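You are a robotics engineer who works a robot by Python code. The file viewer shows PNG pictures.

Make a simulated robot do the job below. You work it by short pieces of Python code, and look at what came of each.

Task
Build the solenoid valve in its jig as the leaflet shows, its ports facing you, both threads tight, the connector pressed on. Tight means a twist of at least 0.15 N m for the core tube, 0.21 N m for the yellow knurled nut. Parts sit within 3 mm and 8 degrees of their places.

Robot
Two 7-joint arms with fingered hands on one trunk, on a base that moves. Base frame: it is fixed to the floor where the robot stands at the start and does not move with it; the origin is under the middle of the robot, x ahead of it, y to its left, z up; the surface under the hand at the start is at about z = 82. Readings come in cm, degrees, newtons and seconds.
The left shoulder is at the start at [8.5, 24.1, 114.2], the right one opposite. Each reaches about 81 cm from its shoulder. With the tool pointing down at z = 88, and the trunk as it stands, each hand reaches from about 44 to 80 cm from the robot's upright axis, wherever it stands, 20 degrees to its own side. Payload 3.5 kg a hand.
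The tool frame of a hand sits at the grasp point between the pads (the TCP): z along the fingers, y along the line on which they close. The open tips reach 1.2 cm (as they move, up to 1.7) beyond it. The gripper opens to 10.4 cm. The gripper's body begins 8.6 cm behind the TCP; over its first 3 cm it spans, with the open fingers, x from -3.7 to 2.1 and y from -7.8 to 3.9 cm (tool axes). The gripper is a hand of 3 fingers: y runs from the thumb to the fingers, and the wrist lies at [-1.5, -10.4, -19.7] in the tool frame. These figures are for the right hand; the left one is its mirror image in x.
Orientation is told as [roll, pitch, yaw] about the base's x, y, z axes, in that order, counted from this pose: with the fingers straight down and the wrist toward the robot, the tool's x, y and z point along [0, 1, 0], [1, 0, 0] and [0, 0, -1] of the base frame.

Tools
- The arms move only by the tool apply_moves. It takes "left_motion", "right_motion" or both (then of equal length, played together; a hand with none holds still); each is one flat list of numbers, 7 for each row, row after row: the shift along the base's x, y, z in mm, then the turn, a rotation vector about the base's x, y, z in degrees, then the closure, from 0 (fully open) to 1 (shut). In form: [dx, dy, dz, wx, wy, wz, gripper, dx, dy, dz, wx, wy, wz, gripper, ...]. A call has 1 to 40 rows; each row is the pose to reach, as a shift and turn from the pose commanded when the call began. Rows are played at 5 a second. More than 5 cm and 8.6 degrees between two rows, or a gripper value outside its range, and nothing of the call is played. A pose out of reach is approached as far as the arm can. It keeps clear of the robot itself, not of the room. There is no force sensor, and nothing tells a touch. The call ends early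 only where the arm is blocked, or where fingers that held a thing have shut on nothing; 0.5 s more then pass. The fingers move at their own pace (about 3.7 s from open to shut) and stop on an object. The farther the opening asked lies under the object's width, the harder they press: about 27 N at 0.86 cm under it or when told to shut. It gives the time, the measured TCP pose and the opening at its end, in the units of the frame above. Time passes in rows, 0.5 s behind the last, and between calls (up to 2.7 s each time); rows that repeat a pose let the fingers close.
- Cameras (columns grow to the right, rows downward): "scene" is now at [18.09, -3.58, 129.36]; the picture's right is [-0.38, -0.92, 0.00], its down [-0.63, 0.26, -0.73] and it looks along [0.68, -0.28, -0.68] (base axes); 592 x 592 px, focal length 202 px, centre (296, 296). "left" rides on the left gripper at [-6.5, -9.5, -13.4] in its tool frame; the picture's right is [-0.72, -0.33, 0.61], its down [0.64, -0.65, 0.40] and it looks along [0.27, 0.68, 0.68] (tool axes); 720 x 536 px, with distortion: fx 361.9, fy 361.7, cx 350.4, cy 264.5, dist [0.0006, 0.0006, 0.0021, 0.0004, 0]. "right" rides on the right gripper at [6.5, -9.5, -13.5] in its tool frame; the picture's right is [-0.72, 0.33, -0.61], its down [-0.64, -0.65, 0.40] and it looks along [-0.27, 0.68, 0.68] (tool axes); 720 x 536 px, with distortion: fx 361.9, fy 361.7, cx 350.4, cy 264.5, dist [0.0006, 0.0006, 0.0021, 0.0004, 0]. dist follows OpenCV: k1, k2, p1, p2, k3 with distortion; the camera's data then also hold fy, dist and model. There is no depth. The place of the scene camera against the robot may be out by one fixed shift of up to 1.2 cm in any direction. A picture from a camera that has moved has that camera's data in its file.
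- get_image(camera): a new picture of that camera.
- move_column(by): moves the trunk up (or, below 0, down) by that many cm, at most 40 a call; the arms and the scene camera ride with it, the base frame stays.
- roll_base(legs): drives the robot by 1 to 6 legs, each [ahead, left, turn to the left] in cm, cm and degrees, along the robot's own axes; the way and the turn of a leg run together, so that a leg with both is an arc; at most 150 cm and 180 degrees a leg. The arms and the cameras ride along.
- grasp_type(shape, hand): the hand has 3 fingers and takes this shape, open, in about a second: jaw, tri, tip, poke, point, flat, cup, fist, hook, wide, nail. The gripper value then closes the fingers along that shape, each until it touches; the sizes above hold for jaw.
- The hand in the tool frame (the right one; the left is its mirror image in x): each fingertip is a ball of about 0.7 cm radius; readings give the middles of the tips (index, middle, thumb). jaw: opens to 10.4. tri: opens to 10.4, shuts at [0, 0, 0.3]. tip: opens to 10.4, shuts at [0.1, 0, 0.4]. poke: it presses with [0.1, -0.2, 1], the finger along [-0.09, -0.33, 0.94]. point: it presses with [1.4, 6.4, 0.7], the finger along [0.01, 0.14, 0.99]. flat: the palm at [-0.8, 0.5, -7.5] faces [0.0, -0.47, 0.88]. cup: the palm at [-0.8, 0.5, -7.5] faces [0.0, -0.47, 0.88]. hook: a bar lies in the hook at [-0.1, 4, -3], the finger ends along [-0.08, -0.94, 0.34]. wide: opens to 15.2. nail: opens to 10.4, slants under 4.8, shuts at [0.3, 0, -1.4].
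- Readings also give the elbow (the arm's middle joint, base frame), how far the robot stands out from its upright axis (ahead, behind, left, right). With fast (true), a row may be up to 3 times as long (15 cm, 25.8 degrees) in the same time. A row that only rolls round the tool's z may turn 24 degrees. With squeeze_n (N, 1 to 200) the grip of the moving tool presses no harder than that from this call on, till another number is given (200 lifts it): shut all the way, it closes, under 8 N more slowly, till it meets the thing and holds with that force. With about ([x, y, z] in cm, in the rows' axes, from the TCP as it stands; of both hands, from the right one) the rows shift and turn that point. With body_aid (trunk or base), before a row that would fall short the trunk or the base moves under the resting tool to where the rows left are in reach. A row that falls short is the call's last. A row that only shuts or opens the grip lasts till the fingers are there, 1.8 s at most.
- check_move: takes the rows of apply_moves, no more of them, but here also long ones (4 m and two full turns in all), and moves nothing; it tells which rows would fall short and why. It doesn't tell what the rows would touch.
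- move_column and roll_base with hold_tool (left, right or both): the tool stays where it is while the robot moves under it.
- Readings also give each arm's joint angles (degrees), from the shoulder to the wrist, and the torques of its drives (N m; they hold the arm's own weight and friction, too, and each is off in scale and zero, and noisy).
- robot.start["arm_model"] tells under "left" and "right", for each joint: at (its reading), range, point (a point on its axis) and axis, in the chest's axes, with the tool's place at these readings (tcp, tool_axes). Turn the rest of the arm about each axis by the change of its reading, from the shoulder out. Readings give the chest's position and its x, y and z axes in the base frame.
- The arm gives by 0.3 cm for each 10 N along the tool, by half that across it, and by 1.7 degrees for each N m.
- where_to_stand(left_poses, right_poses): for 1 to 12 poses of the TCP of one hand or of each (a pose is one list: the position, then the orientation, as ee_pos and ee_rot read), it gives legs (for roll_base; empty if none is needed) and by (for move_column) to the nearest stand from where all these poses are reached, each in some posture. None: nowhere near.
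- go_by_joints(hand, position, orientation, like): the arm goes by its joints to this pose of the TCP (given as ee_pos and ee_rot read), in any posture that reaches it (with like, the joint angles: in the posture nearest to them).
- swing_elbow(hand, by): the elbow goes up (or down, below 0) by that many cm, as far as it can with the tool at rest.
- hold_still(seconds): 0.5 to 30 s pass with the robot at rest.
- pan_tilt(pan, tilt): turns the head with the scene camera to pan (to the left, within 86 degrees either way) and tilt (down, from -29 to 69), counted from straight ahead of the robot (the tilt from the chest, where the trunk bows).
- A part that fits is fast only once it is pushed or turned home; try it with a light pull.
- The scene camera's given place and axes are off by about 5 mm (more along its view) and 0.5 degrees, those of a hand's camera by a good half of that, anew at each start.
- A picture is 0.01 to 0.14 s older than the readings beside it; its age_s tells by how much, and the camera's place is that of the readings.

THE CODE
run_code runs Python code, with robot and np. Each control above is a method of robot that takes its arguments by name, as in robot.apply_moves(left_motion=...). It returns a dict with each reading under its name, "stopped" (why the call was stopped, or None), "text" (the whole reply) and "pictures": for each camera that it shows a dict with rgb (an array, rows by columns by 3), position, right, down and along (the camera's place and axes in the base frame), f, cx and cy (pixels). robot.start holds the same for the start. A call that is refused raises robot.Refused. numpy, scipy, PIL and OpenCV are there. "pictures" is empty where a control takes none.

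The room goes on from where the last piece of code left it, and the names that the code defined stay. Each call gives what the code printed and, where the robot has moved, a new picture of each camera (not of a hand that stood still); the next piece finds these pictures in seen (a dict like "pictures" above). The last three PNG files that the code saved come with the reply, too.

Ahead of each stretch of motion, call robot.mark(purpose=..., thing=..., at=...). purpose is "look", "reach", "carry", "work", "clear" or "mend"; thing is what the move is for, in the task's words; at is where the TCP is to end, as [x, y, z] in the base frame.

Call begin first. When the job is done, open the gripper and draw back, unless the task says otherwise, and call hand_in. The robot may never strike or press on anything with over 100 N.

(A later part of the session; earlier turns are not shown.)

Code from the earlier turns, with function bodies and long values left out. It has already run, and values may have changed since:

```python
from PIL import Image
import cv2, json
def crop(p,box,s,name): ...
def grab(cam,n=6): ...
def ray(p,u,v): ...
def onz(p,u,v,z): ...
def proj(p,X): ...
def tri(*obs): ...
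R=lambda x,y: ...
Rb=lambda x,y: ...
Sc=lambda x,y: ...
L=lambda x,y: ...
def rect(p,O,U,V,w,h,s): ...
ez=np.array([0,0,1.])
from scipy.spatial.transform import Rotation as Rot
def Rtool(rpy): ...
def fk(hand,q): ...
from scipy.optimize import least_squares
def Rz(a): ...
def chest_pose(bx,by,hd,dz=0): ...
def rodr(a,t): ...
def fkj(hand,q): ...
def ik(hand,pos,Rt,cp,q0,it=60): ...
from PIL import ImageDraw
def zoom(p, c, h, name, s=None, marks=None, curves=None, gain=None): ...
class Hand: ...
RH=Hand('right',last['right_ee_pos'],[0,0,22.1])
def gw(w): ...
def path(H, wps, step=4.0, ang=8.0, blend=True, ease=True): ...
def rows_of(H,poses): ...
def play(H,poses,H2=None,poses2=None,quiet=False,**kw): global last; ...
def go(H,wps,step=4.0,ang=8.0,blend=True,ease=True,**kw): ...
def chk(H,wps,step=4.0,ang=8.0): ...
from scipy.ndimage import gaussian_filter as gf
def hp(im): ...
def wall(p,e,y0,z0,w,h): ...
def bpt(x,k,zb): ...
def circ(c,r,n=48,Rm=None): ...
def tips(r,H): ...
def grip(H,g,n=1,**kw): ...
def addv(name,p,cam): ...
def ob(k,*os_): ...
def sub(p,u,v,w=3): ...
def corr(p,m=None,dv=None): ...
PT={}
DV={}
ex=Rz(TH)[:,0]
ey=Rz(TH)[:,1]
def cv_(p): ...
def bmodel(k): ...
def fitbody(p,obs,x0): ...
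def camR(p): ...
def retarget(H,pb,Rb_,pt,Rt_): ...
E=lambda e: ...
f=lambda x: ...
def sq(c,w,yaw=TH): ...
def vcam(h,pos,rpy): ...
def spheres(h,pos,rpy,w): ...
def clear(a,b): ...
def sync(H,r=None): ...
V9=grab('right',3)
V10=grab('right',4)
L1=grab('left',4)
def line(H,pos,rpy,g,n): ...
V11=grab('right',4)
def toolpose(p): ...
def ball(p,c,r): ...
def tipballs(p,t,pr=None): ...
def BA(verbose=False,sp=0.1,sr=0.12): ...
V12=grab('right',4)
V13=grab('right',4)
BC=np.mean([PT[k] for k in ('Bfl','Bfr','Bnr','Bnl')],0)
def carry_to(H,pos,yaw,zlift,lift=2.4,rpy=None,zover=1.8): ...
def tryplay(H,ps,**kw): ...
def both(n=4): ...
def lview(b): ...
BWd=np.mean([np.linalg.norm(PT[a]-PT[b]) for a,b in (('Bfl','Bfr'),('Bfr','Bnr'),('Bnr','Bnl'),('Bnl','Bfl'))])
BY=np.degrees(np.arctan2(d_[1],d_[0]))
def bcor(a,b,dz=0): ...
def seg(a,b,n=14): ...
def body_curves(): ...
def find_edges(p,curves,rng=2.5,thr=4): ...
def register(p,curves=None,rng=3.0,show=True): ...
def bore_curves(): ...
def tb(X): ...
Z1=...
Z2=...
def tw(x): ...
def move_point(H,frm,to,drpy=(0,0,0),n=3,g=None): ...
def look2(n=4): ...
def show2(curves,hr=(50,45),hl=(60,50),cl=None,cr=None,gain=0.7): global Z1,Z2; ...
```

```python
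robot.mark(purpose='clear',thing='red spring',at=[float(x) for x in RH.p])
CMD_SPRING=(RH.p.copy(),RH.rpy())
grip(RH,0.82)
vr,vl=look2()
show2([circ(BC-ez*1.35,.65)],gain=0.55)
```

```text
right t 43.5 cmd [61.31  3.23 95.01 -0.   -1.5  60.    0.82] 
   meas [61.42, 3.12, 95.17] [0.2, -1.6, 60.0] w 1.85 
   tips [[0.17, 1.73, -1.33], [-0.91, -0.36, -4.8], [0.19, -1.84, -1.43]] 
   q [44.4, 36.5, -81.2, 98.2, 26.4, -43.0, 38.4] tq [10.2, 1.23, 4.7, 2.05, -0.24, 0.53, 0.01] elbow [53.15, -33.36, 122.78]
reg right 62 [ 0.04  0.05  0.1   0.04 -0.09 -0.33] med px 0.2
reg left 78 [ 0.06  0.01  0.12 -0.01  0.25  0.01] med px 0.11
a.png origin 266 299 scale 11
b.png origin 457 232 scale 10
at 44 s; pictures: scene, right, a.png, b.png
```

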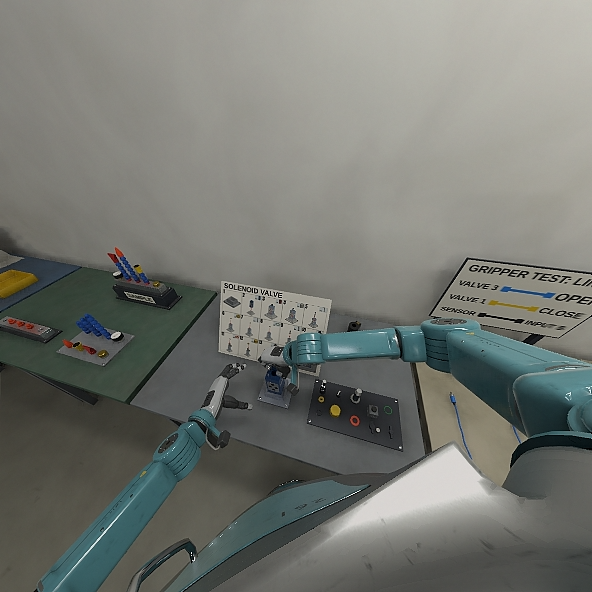

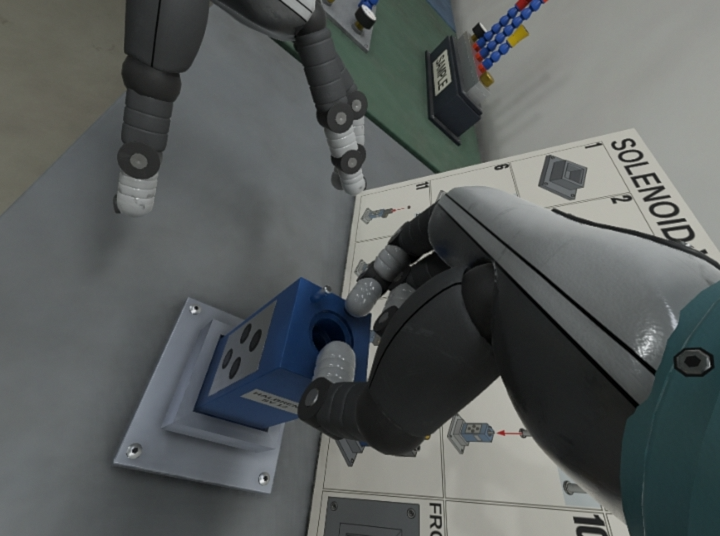

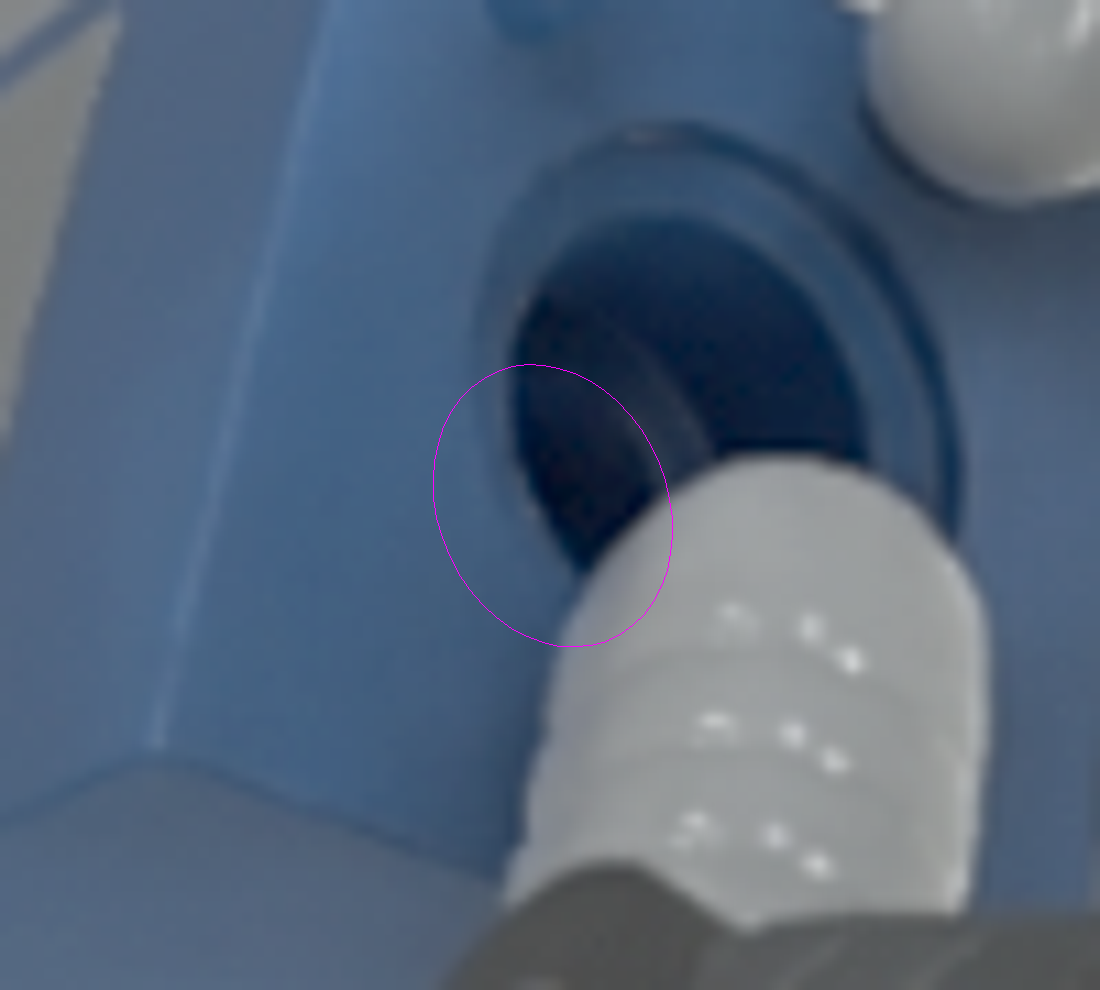

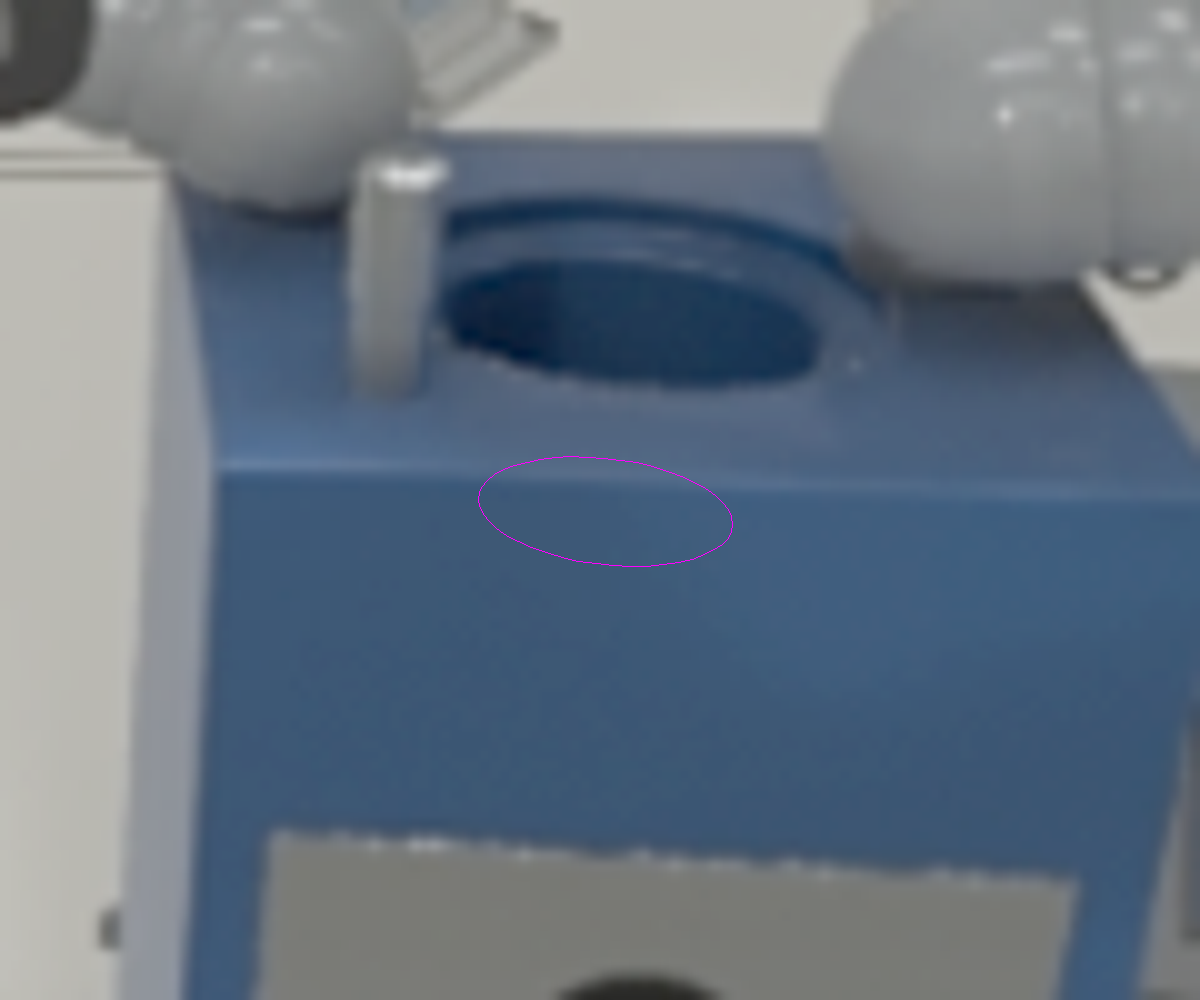

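```python
tp,Rt=toolpose(vr); print('tool',tp,tb(tp))
def on_toolx(o3,x,tp,Rt):
    o,d=ray(*o3); o=Rt.T@(o-tp); d=Rt.T@d; return o+d*(x-o[0])/d[0]
for n_,uv in {'thumb nail bottom':(960,290),'thumb top':(990,-15),'idx nail bottom':(290,222),'idx front':(416,80),'thumb front':(828,140)}.items(): print(n_,on_toolx(Z2(*uv),0.2,tp,Rt))
print('idx ball',Rt.T@(tri(Z1(1012,55),Z2(283,78))[0]-tp),'thumb ball',Rt.T@(tri(Z1(792,645),Z2(990,135))[0]-tp))
v=cv_(V11); W=PT['white']
im=rect(v,np.r_[W[:2],83.2]+ex*5+ey*5,-ey,-ex,10,9,100); im=Image.fromarray((255*(im/255.)**.6).astype(np.uint8)); d=ImageDraw.Draw(im)
for yw in (-12,):
    for yy,rr in ((1.25,.65),(1.9,.65),(3,.7),(-1.35,.78),(-2,.78),(-3,.8)):
        c=Rz(yw)@[yy,0,0]; u,w_=500-c[1]*100,500-c[0]*100; d.ellipse([u-rr*100,w_-rr*100,u+rr*100,w_+rr*100],outline=(255,0,255))
im.save('a.png')
```

```text
tool [61.37  3.18 95.12] [ 0.42  0.09 -0.35]
thumb nail bottom [ 0.2  -1.74 -0.56]
thumb top [ 0.2  -1.6  -2.25]
idx nail bottom [ 0.2   1.63 -0.38]
idx front [ 0.2   1.05 -1.34]
thumb front [ 0.2 -1.  -1.3]
idx ball [ 0.23  1.71 -1.23] thumb ball [ 0.28 -1.7  -1.51]
at 44 s; pictures: a.png
```

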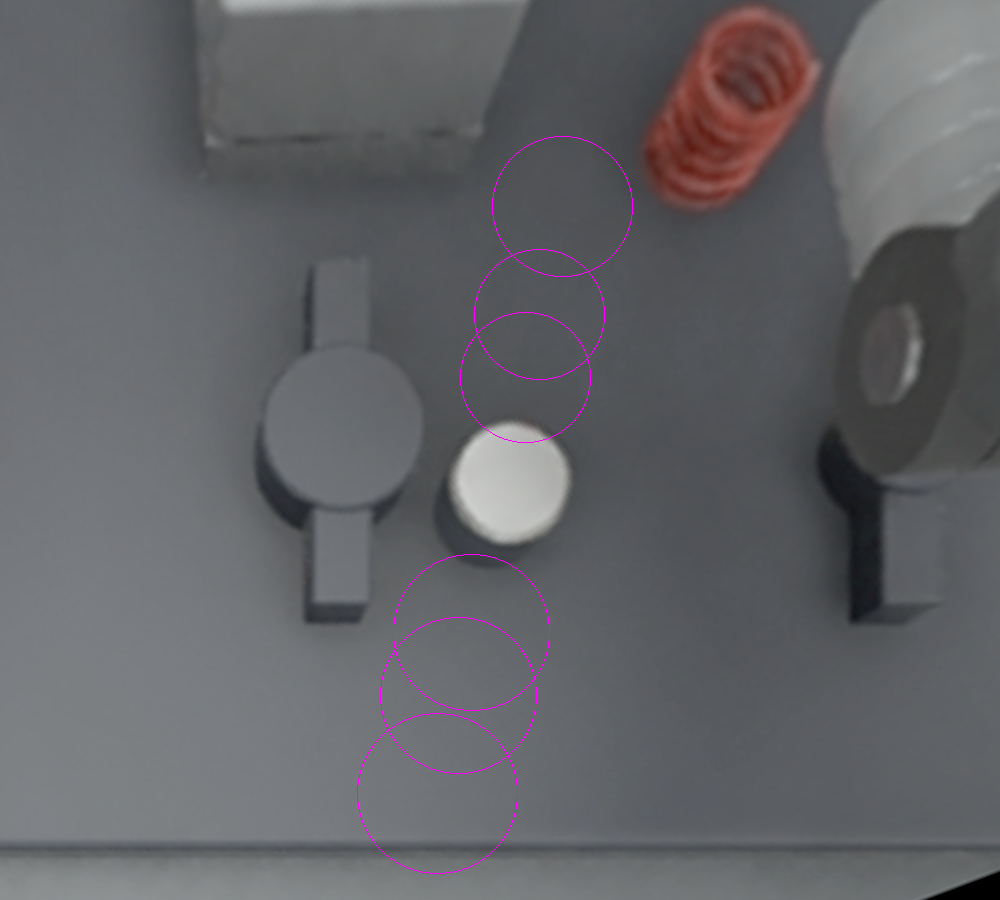

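```python
def reach_to(H,pos,rpy,g,up=3.5,zmid=93.5,step=4.3):
    e0=H.rpy(); e0[2]=H.yaw; e1=np.array(rpy,float); p0=H.p
    p1=p0+ez*up; p2=p0+(pos-p0)*0.2; p2[2]=p1[2]+0.3; p3=p0+(pos-p0)*0.9; p3[2]=max(zmid,pos[2]+2)
    return path(H,[(p1,e0,None),(p2,e0+(e1-e0)*.2,g),(p3,e0+(e1-e0)*.88,g),(pos+ez*1.5,e1,g),(pos,e1,g)],step=step)
rp=[0,-3,-35]
tgt=W-Rtool(rp)@np.array([0.27,0,0.0])
robot.mark(purpose='reach',thing='white cylinder',at=[float(x) for x in tgt-ez*1.5])
tryplay(RH,reach_to(RH,tgt,rp,0.79),squeeze_n=5)
V14=grab('right',4); addv('V14',V14,'right'); v=cv_(V14); tp,Rt=toolpose(v); print(tp,Rt.T@(W-tp))
Z1=zoom(v,(330,340),(90,80),'a.png',s=7,gain=0.7,curves=[circ(W,.575),circ(W-ez*.95,.575)])
```

```text
right t 47.1 cmd [ 48.2  -29.08  83.64   0.    -3.   -35.     0.79] 
   meas [48.14, -29.11, 83.61] [0.3, -3.0, -35.2] w 2.15 
   tips [[0.29, 1.75, -1.43], [-0.85, -0.47, -4.65], [0.31, -1.86, -1.5]] 
   q [-4.8, 49.6, -67.5, 106.0, -18.6, -84.5, 136.3] tq [1.87, 5.42, 1.47, 1.98, -0.46, -0.28, -0.06] elbow [37.35, -46.07, 119.78]
[ 48.21 -29.22  83.75] [ 0.38 -0.1   0.1 ]
a.png origin 240 260 scale 7
at 47 s; pictures: scene, right, a.png
```

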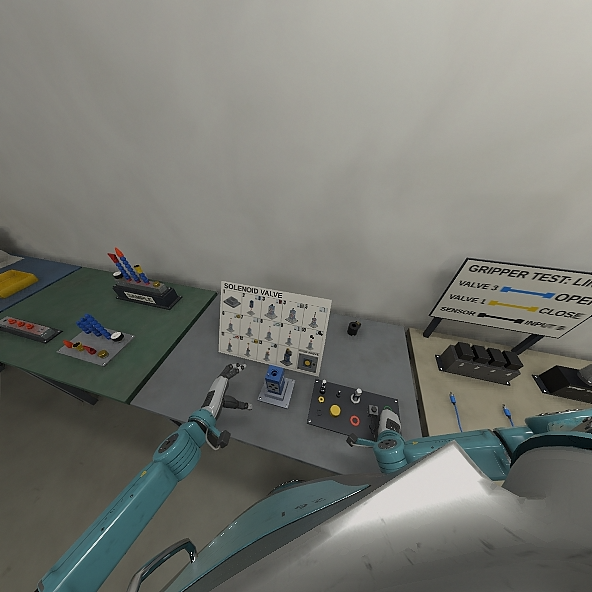

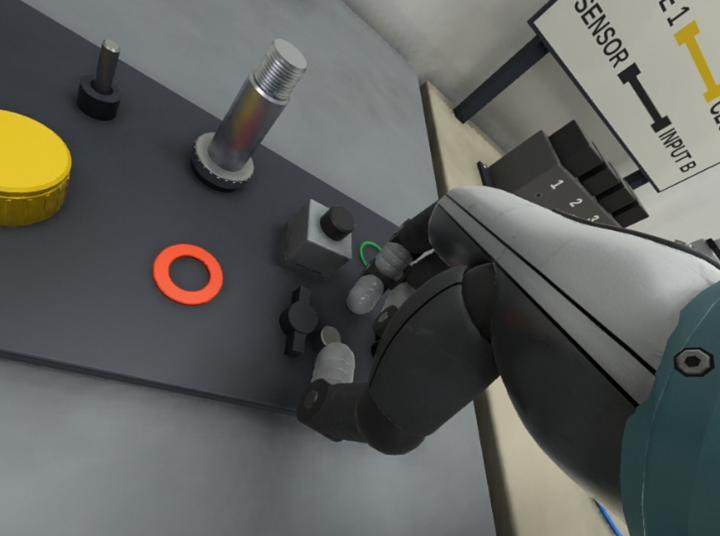

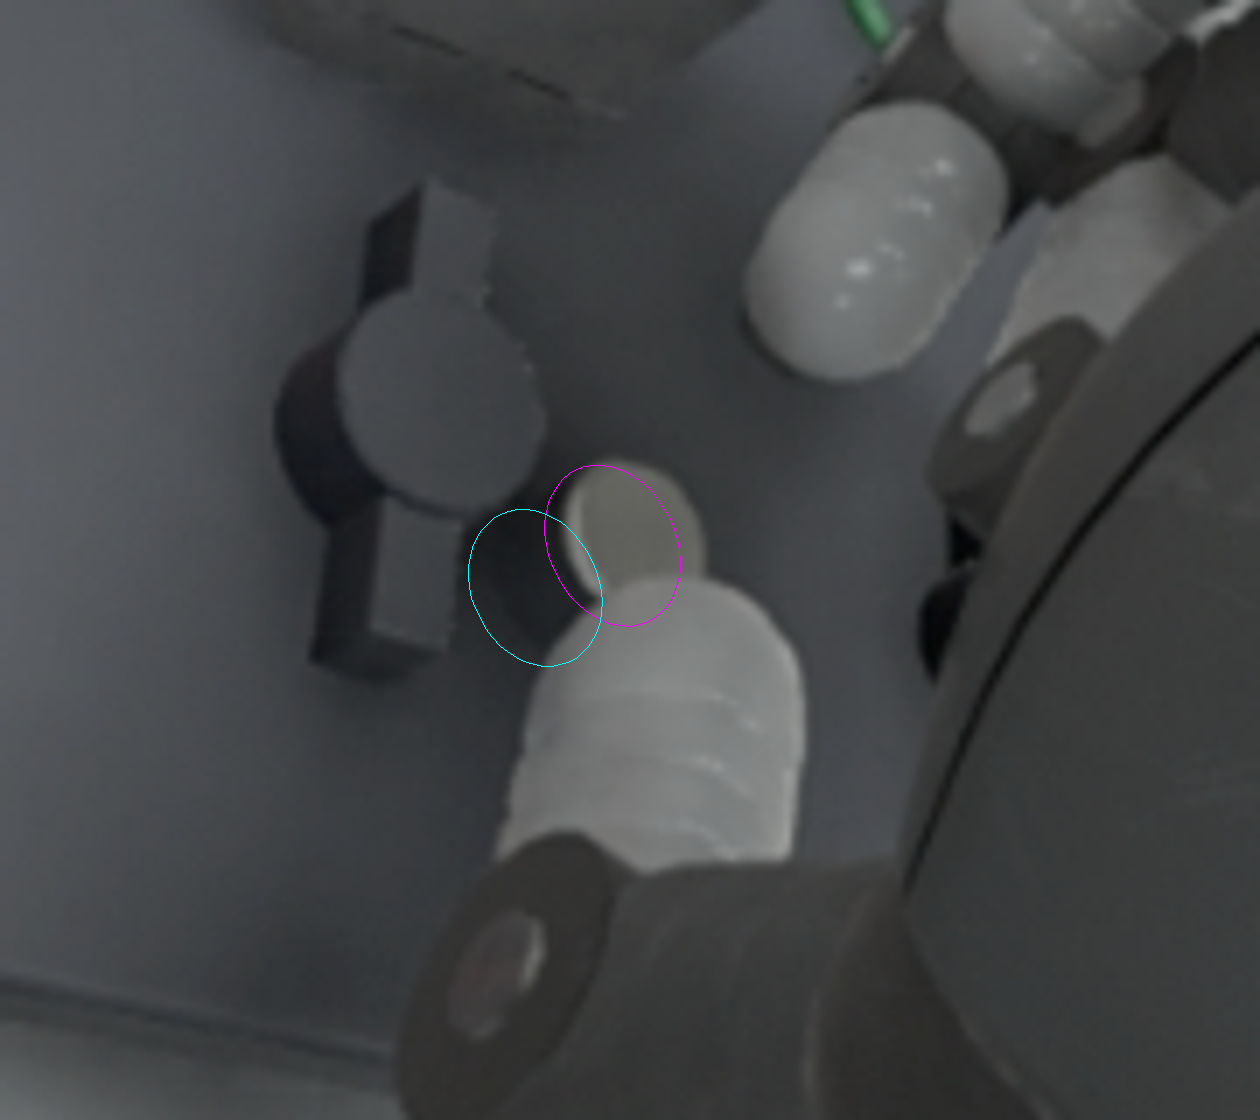

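```python
ob('white',Z1(635,540))
def cen(p,uv,mask,h=45):
    x0,y0=max(0,int(uv[0]-h)),max(0,int(uv[1]-h)); a=p['rgb'][y0:y0+2*h,x0:x0+2*h].astype(np.float32)
    a=cv2.resize(a,None,fx=6,fy=6,interpolation=cv2.INTER_CUBIC); m=mask(a).astype(np.uint8)
    cs=sorted(cv2.findContours(m,cv2.RETR_EXTERNAL,cv2.CHAIN_APPROX_NONE)[0],key=len)[-1]; e=cv2.fitEllipse(cs)
    return (p,x0+(e[0][0]+.5)/6-.5,y0+(e[0][1]+.5)/6-.5)
red=lambda a:(a[...,0]-a[...,2]>90)
print(cen(V14,(188,274),red)[1:],cen(V11,(106,277),red,55)[1:],cen(V13,(126,245),red,55)[1:])
ob('red washer',cen(V14,(188,274),red),cen(V13,(126,245),red,55),cen(V12,(130,248),red,55))
for k,uv in {'tube top':(289.7,54),'pin top':(111,45.8),'conn top':(341,220)}.items(): ob(k,(V14,*uv))
ob('white',(V13,271.7,372.3),(V12,275.3,375)); ob('tube top',(V13,299,29),(V12,303,33.5)); ob('conn top',(V13,328,234),(V12,331.7,237))
# holder bar end corners
Za=lambda x,y:(V11,195+x/9-.5,305+y/9-.5); Zb=lambda x,y:(V10,160+x/7-.5,265+y/7-.5)
ob('bar nr',Z1(446,652),Zb(97,1008)); ob('bar nl',Z1(370,626),Zb(40,972)); ob('disk',Z1(441,399),Zb(220,785),Za(134,459)); ob('bar fr',Z1(497,212),Zb(370,627),Za(361,212))
BA(); print({n:DV[n].round(2).tolist() for n in ('V10','V11','V12','V13','V14')})
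W=PT['white']; v=cv_(V14); tp,Rt=toolpose(v)
for k in ('white','bar nr','bar nl','bar fr','disk','red washer','oring'): print(k,PT[k],Rt.T@(PT[k]-tp))
print(tp)
```

```text
(187.2357432047526, 273.977300008138) (105.78797912597656, 277.80254618326825) (124.99610900878906, 245.25230407714844)
left [-0.31  0.28  0.25 -0.16  0.2  -0.  ] +- [0.12 0.12 0.1  0.14 0.13 0.12]
right [ 0.33 -0.13 -0.33  0.46 -0.19  0.16] +- [0.04 0.05 0.08 0.1  0.1  0.09]
scene [-0.35 -0.1   0.79  0.29 -0.05 -0.06] +- [0.19 0.22 0.14 0.22 0.2  0.14]
  resid jig nl screw V5 [1.62 0.58]
tip res [[0.1, -0.9], [-0.6, 0.8], [0.2, 0.9], [-0.3, -0.6]]
{'V10': [-0.03, 0.05, -0.05, 0.17, -0.01, -0.17], 'V11': [-0.02, -0.07, 0.07, -0.03, -0.05, -0.02], 'V12': [-0.03, -0.05, 0.02, 0.0, -0.0, -0.01], 'V13': [0.05, -0.03, -0.01, 0.04, -0.04, -0.06], 'V14': [0.02, 0.07, -0.07, -0.01, 0.04, 0.06]}
white [ 48.34 -28.83  83.74] [ 0.32 -0.1  -0.08]
bar nr [ 47.58 -27.19  83.72] [ 1.22 -1.66 -0.13]
bar nl [ 47.76 -26.76  83.57] [ 1.69 -1.77  0.01]
bar fr [ 50.74 -28.02  83.81] [ 2.37  1.4  -0.05]
disk [ 49.27 -27.41  83.7 ] [ 2.02 -0.16 -0.03]
red washer [ 51.11 -22.44  82.91] [ 7.14 -1.56  0.72]
oring [ 54.18 -34.11  82.92] [-0.63  7.66  1.15]
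[ 48.24 -29.15  83.67]
at 47 s; pictures: none, as the robot has not moved
```

```python
cc=[tri((cv_(V10),*Zb(*a)[1:]),(cv_(V14),*b),(cv_(V13),*c))[0] for a,b,c in (((671,505),(351.5,258.5),(331.5,287.5)),((391,320),(307.5,238),(274.5,252)))]
print(cc,[Rt.T@(c-tp) for c in cc])
rp=np.array([0,-3,-31.5]); want=np.array([0.27,-0.08,-1.62])
newtp=W-Rtool(rp)@want; print([Rtool(rp).T@(c-newtp) for c in cc+[PT['bar nr']]])
play(RH,line(RH,RH.p+newtp-tp,rp,None,3))
V15=grab('right',4); addv('V15',V15,'right'); v=cv_(V15); tp,Rt=toolpose(v); print(tp,Rt.T@(W-tp))
c=tp+Rt@want
Z1=zoom(v,(355,340),(60,60),'a.png',s=9,gain=0.6,curves=[circ(c,.575),circ(c-ez*1.0,.575)])
```

```text
[array([ 51.83, -29.56,  85.54]), array([ 52.39, -26.99,  85.37])] [array([ 1.75,  3.26, -1.69]), array([ 4.17,  2.23, -1.56])]
[array([ 1.47,  3.37, -3.24]), array([ 3.96,  2.49, -3.11]), array([ 1.27, -1.58, -1.68])]
right t 48.2 cmd [ 48.3  -29.08  82.1    0.    -3.   -31.5    0.79] 
   meas [48.25, -29.12, 82.19] [0.2, -2.9, -31.5] w 2.15 
   tips [[0.29, 1.75, -1.43], [-0.85, -0.47, -4.65], [0.31, -1.86, -1.5]] 
   q [-4.5, 48.9, -68.7, 102.3, -20.9, -80.4, 135.6] tq [0.89, 5.48, 1.08, 2.36, -0.6, -0.28, -0.03] elbow [36.94, -46.03, 119.76]
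[ 48.2  -29.24  82.2 ] [ 0.43 -0.02 -1.55]
a.png origin 295 280 scale 9
at 48 s; pictures: scene, right, a.png
```

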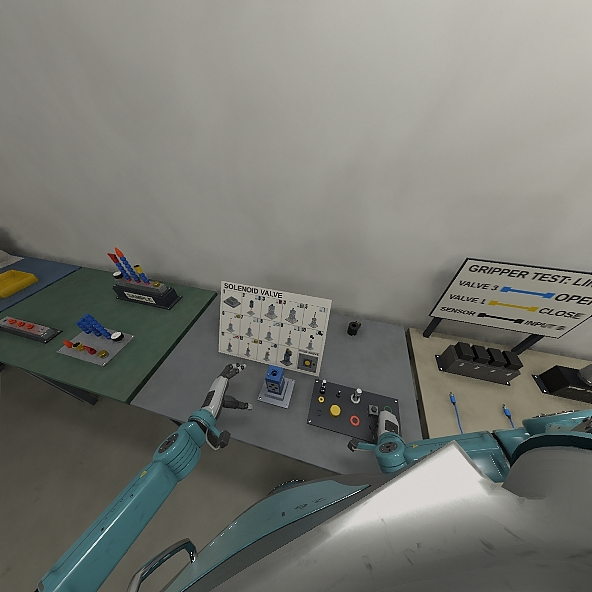

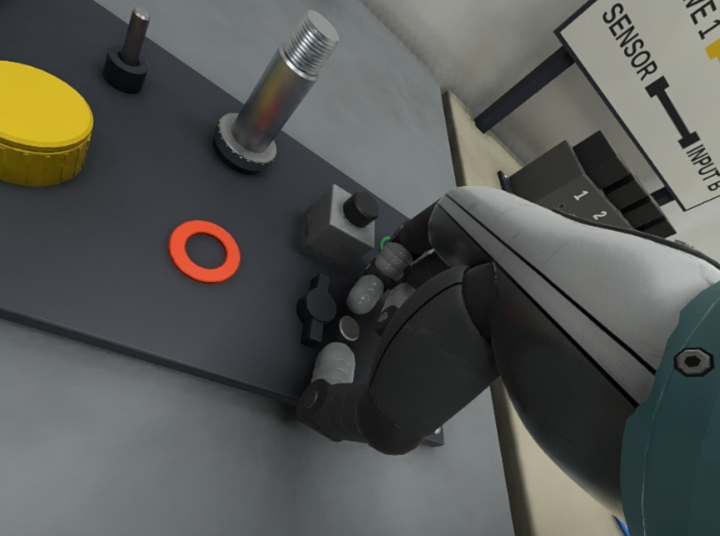

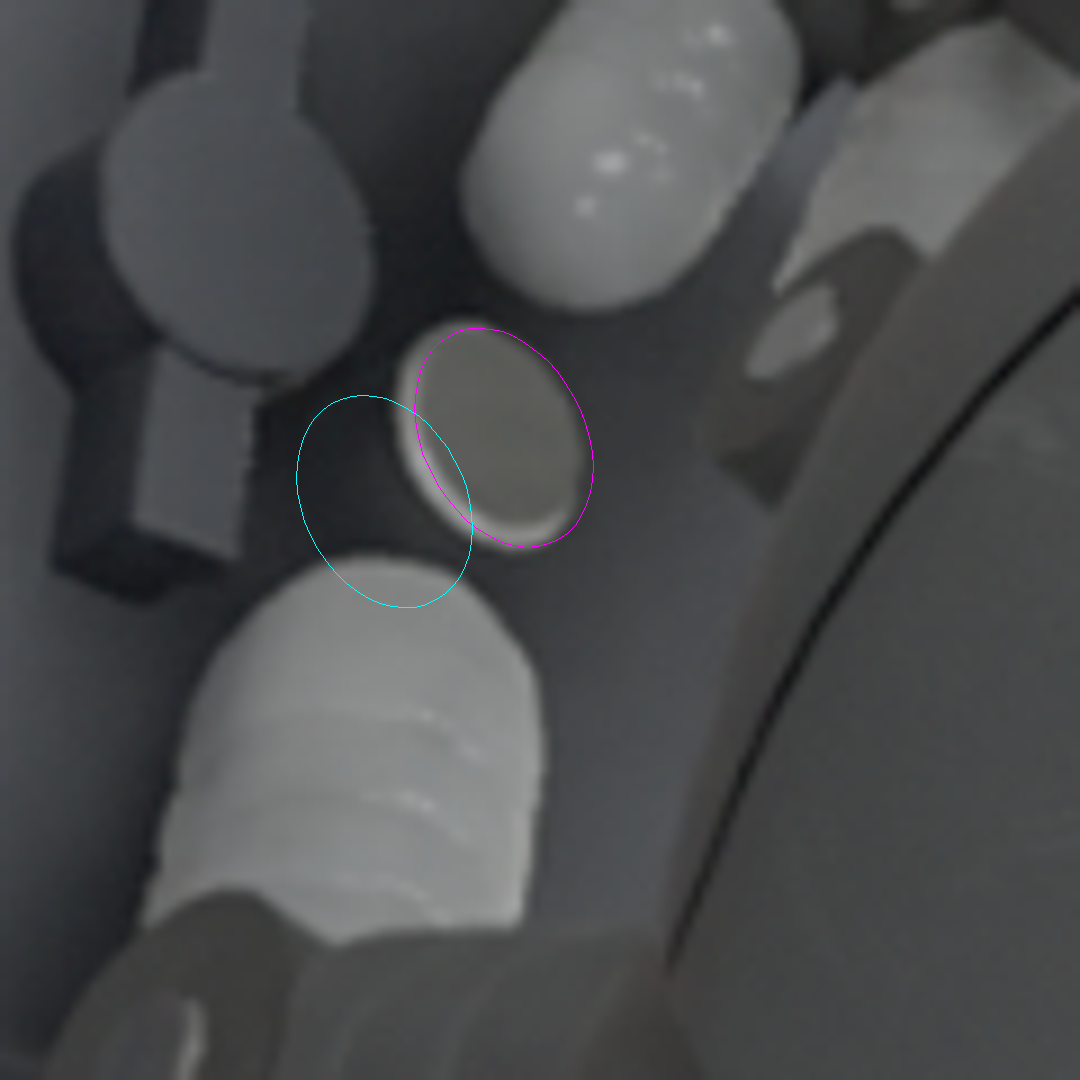

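```python
play(RH,line(RH,RH.p-ez*0.07,None,1.0,1)*3,squeeze_n=4)
V16=grab('right',4); V16['cam']='right'; v=cv_(V16); tp,Rt=toolpose(v); c=tp+Rt@want
Z1=zoom(v,(355,340),(60,60),'a.png',s=9,gain=0.6,curves=[circ(c,.575),circ(c-ez*1.0,.575)])
```

```text
right t 49.7 cmd [ 48.3  -29.08  82.03   0.    -3.   -31.5    1.  ] 
   meas [48.3, -29.06, 82.08] [0.2, -2.9, -31.5] w 0.75 
   tips [[0.38, 0.93, -1.4], [-0.92, -0.41, -5.35], [0.24, -1.28, -1.56]] 
   q [-4.4, 48.6, -68.7, 102.0, -20.9, -80.4, 135.5] tq [1.29, 4.96, 1.36, 2.28, -0.51, -0.34, 0.02] elbow [37.26, -45.49, 119.8]
a.png origin 295 280 scale 9
at 50 s; pictures: scene, right, a.png
```

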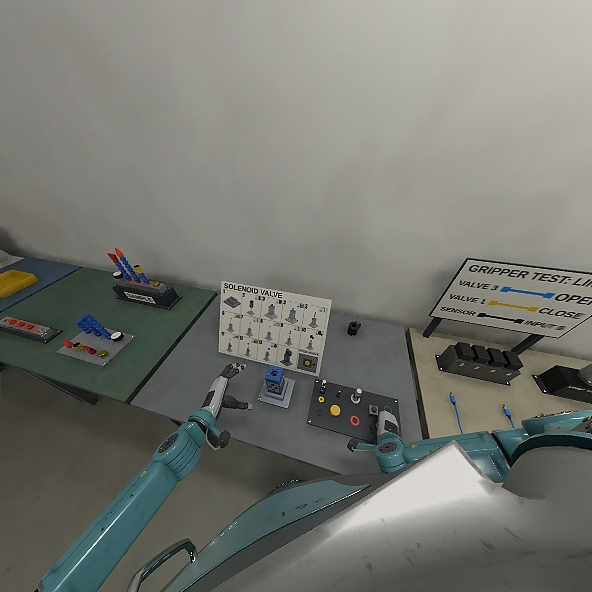

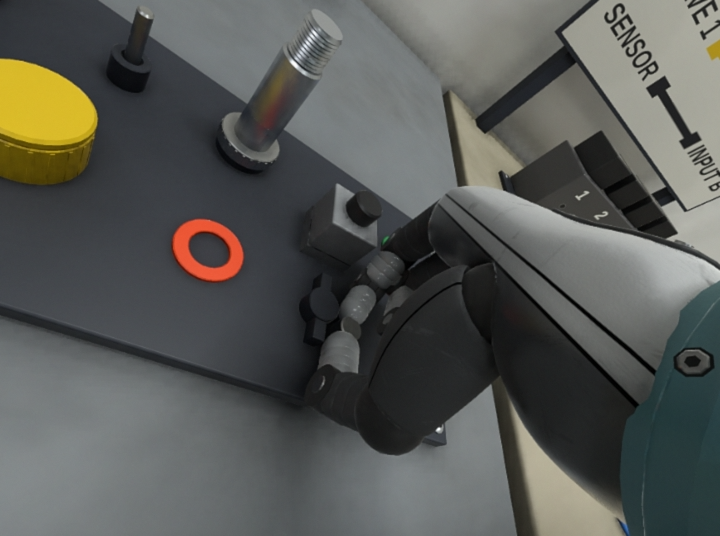

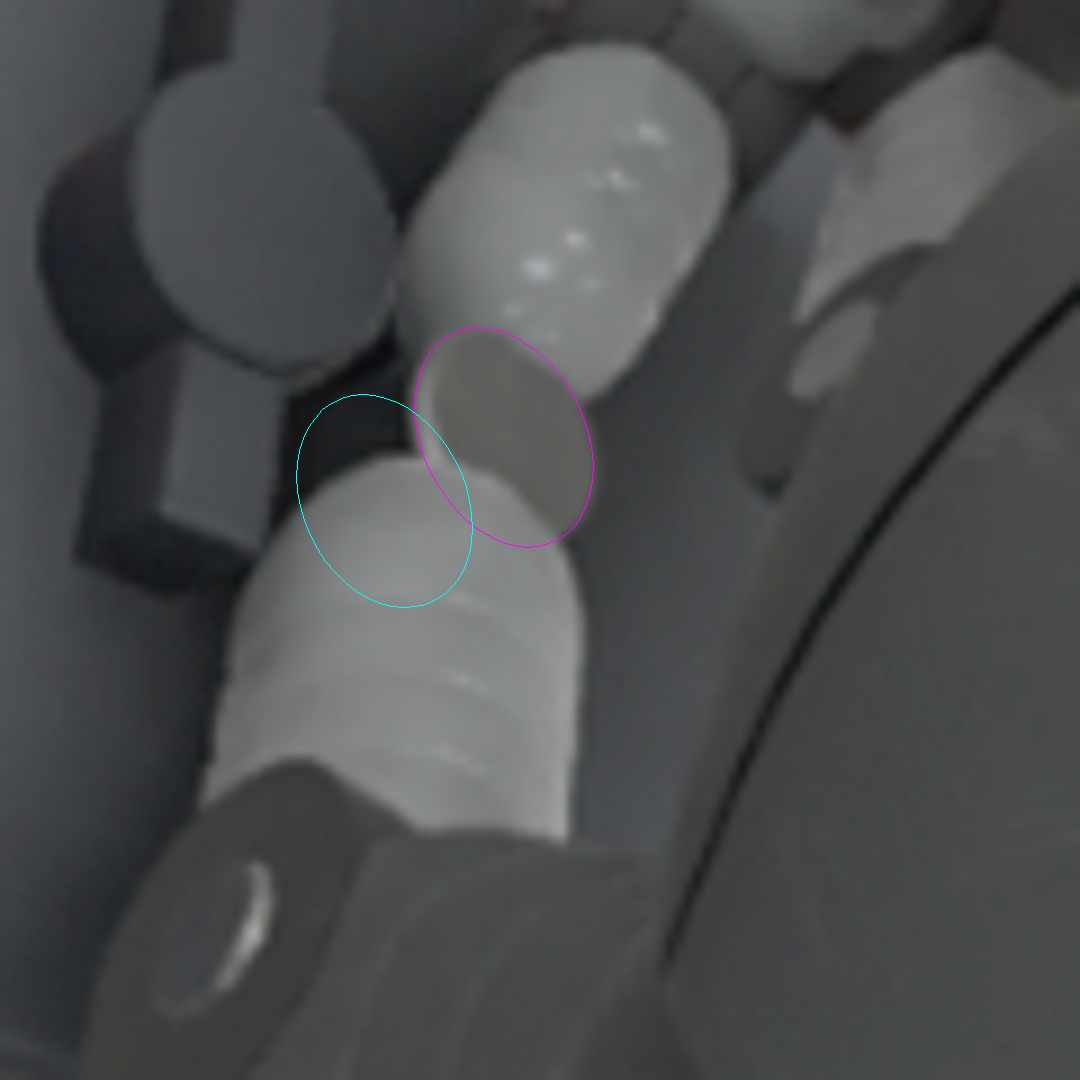

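```python
tgt=np.array([61.27,3.2,95.45])
robot.mark(purpose='carry',thing='white cylinder',at=[61.27,3.2,95.0])
tryplay(RH,carry_to(RH,tgt,60,94,lift=3.3,rpy=[0,-3,60],zover=2.6))
vr,vl=look2()
tp,Rt=toolpose(vr); c=tp+Rt@want; print(tb(c))
show2([circ(c,.575),circ(c-ez*1.0,.575),circ(BC,1.31)])
```

```text
right t 53.8 cmd [61.27  3.2  95.45  0.   -3.   60.    1.  ] 
   meas [61.47, 3.27, 95.53] [0.0, -3.0, 59.9] w 0.71 
   tips [[0.26, 1.0, -1.4], [-0.9, -0.36, -5.53], [0.24, -1.38, -1.6]] 
   q [45.5, 37.2, -83.0, 99.1, 24.5, -41.7, 41.2] tq [10.71, 1.08, 4.47, 1.7, -0.17, 0.61, -0.03] elbow [53.24, -33.88, 123.49]
reg right 39 [ 0.26 -0.06 -0.03 -0.14 -0.01  0.75] med px 0.27
reg left 75 [ 0.02 -0.01  0.07 -0.07  0.05  0.03] med px 0.11
[0.46 0.1  1.63]
a.png origin 301 283 scale 11
b.png origin 459 180 scale 10
at 54 s; pictures: scene, right, a.png, b.png
```

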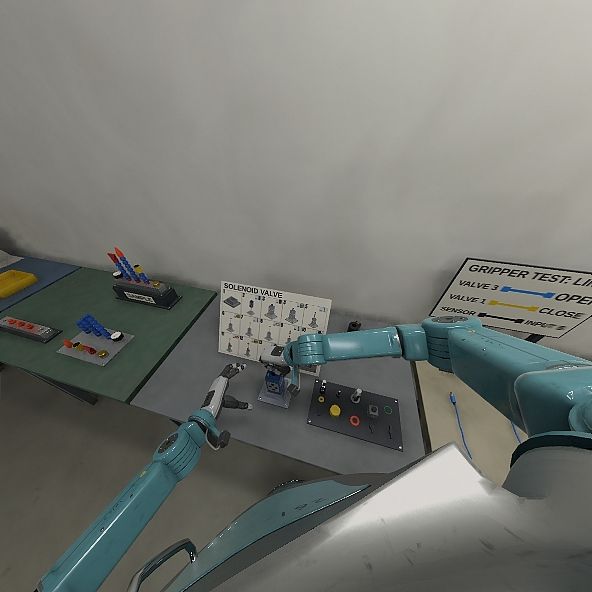

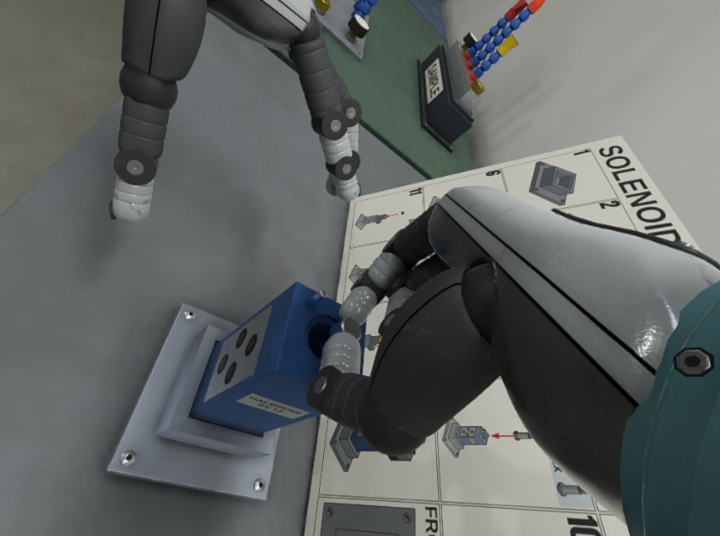

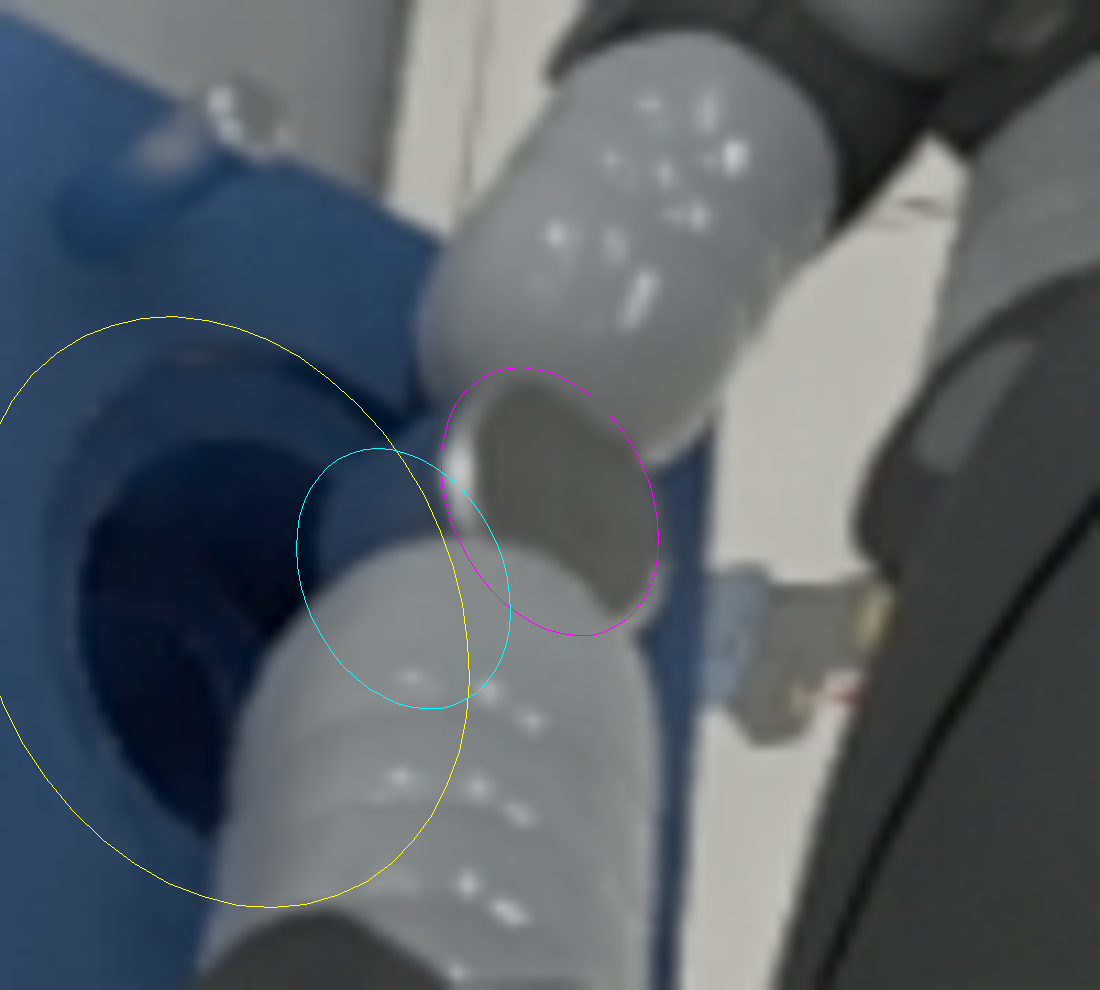

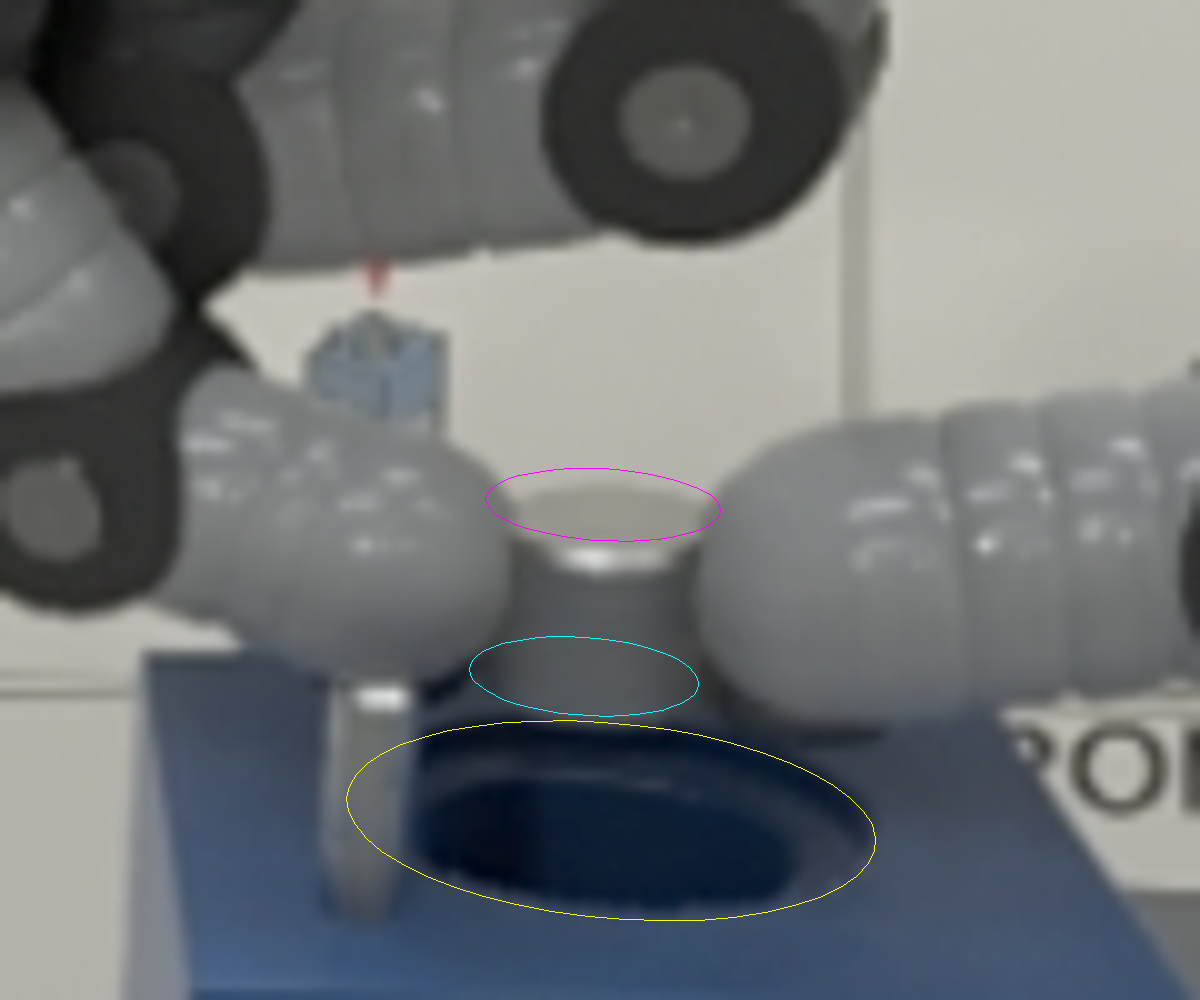

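```python
def mvp(p,d): return dict(p,position=p['position']+d[:3],**{k:Rot.from_rotvec(d[3:],degrees=True).apply(p[k]) for k in('right','down','along')})
# measure bore circles on the clean views
v9=register(cv_(V9),rng=1.5); l1=register(cv_(L1),rng=1.5)
def fitcirc(views,c,r,rng=1.5,fixz=False,arc=None):
    x=np.r_[c,r]
    for rg_ in (rng,0.9):
        EE=[find_edges(p,[circ(x[:3],x[3],60)],rg_,thr=3) for p in views]
        def f(y):
            cv=circ(y[:3],y[3],60); return np.r_[np.concatenate([[(proj(p,cv[e[4]])[0]-e[1])@e[2] for e in E_] for p,E_ in zip(views,EE)]),(y[2]-c[2])*(1000 if fixz else 0.1)]
        s=least_squares(f,x,loss='cauchy',f_scale=0.25); x=s.x
    return x,np.median(np.abs(s.fun)).round(2)
x,e=fitcirc([v9],BC-ez*.18,0.96,fixz=True); print(tb(x[:3]),x[3],e)
x,e=fitcirc([v9,l1],BC-ez*.18,0.96); print(tb(x[:3]),x[3],e); RB=x[3]; ZB=x[2]-BC[2]
x,e=fitcirc([v9,l1],BC,1.31,rng=0.9); print(tb(x[:3]),x[3],e)
def vis_curves(p):
    cv=body_curves(); d=Rz(-BY)@(p['position']-BC); c=[(1,1),(1,-1),(-1,-1),(-1,1)]
    out=cv[:4]+[cv[4+i] for i,k in enumerate(c) if k[0]*d[0]>BWd/2 or k[1]*d[1]>BWd/2]
    return out+EXTRA()
EXTRA=lambda:[circ(BC+ez*ZB,RB,36)]
def isblue(im): return (im[...,2]-im[...,0])>0.22*(im[...,2]+im[...,0])+4
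def register(p,curves=None,show=True,rng=None):
    curves=curves or vis_curves(p); im=np.asarray(p['rgb']).astype(float); bl=cv2.dilate(isblue(im).astype(np.uint8),np.ones((3,3),np.uint8))
    sm=np.sqrt(gf(im,(0.7,0.7,0))); gx=np.gradient(sm,axis=1); gy=np.gradient(sm,axis=0)
    U=[proj(p,c) for c in curves]; T=[np.gradient(u,axis=0) for u in U]; U=np.vstack(U); T=np.vstack(T); T/=np.linalg.norm(T,axis=1)[:,None]
    best=None
    for du in np.arange(-8,8.1,.5):
        for dv_ in np.arange(-8,8.1,.5):
            ij=np.round(U+[du,dv_]).astype(int); ij[:,0]=ij[:,0].clip(0,719); ij[:,1]=ij[:,1].clip(0,535)
            g=np.linalg.norm(-T[:,1:2]*gx[ij[:,1],ij[:,0]]+T[:,0:1]*gy[ij[:,1],ij[:,0]],axis=1)*bl[ij[:,1],ij[:,0]]
            sc=np.sqrt(np.minimum(g,2.5)).sum()
            if best is None or sc>best[0]: best=(sc,du,dv_)
    dep=(BC-p['position'])@p['along']; dv=np.r_[-(best[1]*p['right']+best[2]*p['down'])*dep/p['f'],0,0,0]; q=mvp(p,dv)
    for rg_ in (1.8,1.1,0.9):
        E_=[e for e in find_edges(q,curves,rg_,thr=3) if bl[int(round(e[1][1])),int(round(e[1][0]))]]
        X=np.array([e[0] for e in E_]); U=np.array([e[1] for e in E_]); N=np.array([e[2] for e in E_])
        def f(d):
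            r=((proj(mvp(p,d),X)-U)*N).sum(1)/0.3; return np.r_[0.6*np.sign(r)*np.sqrt(np.log1p(r*r)),d/np.array([.07]*3+[.08]*3)]
        s=least_squares(f,dv); dv=s.x; q=mvp(p,dv)
    if show: print('reg',p['cam'],len(E_),dv,'med px',round(float(np.median(np.abs(((proj(q,X)-U)*N).sum(1)))),2))
    return q
Vr,Vl=both(); vr=register(cv_(Vr)); vl=register(lview(Vl))
c,e=tri((vr,*Z1(552,508)[1:]),(vl,*Z2(608,528)[1:])); print(tb(c),e)
show2([circ(c,.575),circ(c-ez*.9,.575),circ(BC,1.31),circ(BC+ez*ZB,RB)])
```

```text
reg right 86 [ 0.03  0.06  0.02 -0.07  0.18  0.06] med px 0.19
reg left 76 [ 0.02 -0.01 -0.    0.03  0.07 -0.02] med px 0.12
[-0.04  0.03 -0.18] 0.9652632461376599 0.09
[-0.   -0.   -0.24] 0.9658217264622453 0.1
[-0.03  0.01  0.01] 1.3204380848037818 0.11
reg right 62 [-0.11  0.11 -0.06  0.05  0.06  0.02] med px 0.16
reg left 69 [ 0.   -0.01  0.07 -0.02  0.01 -0.  ] med px 0.19
[0.18 0.1  1.58] [0.01, 0.01]
a.png origin 301 283 scale 11
b.png origin 459 182 scale 10
at 54 s; pictures: a.png, b.png
```

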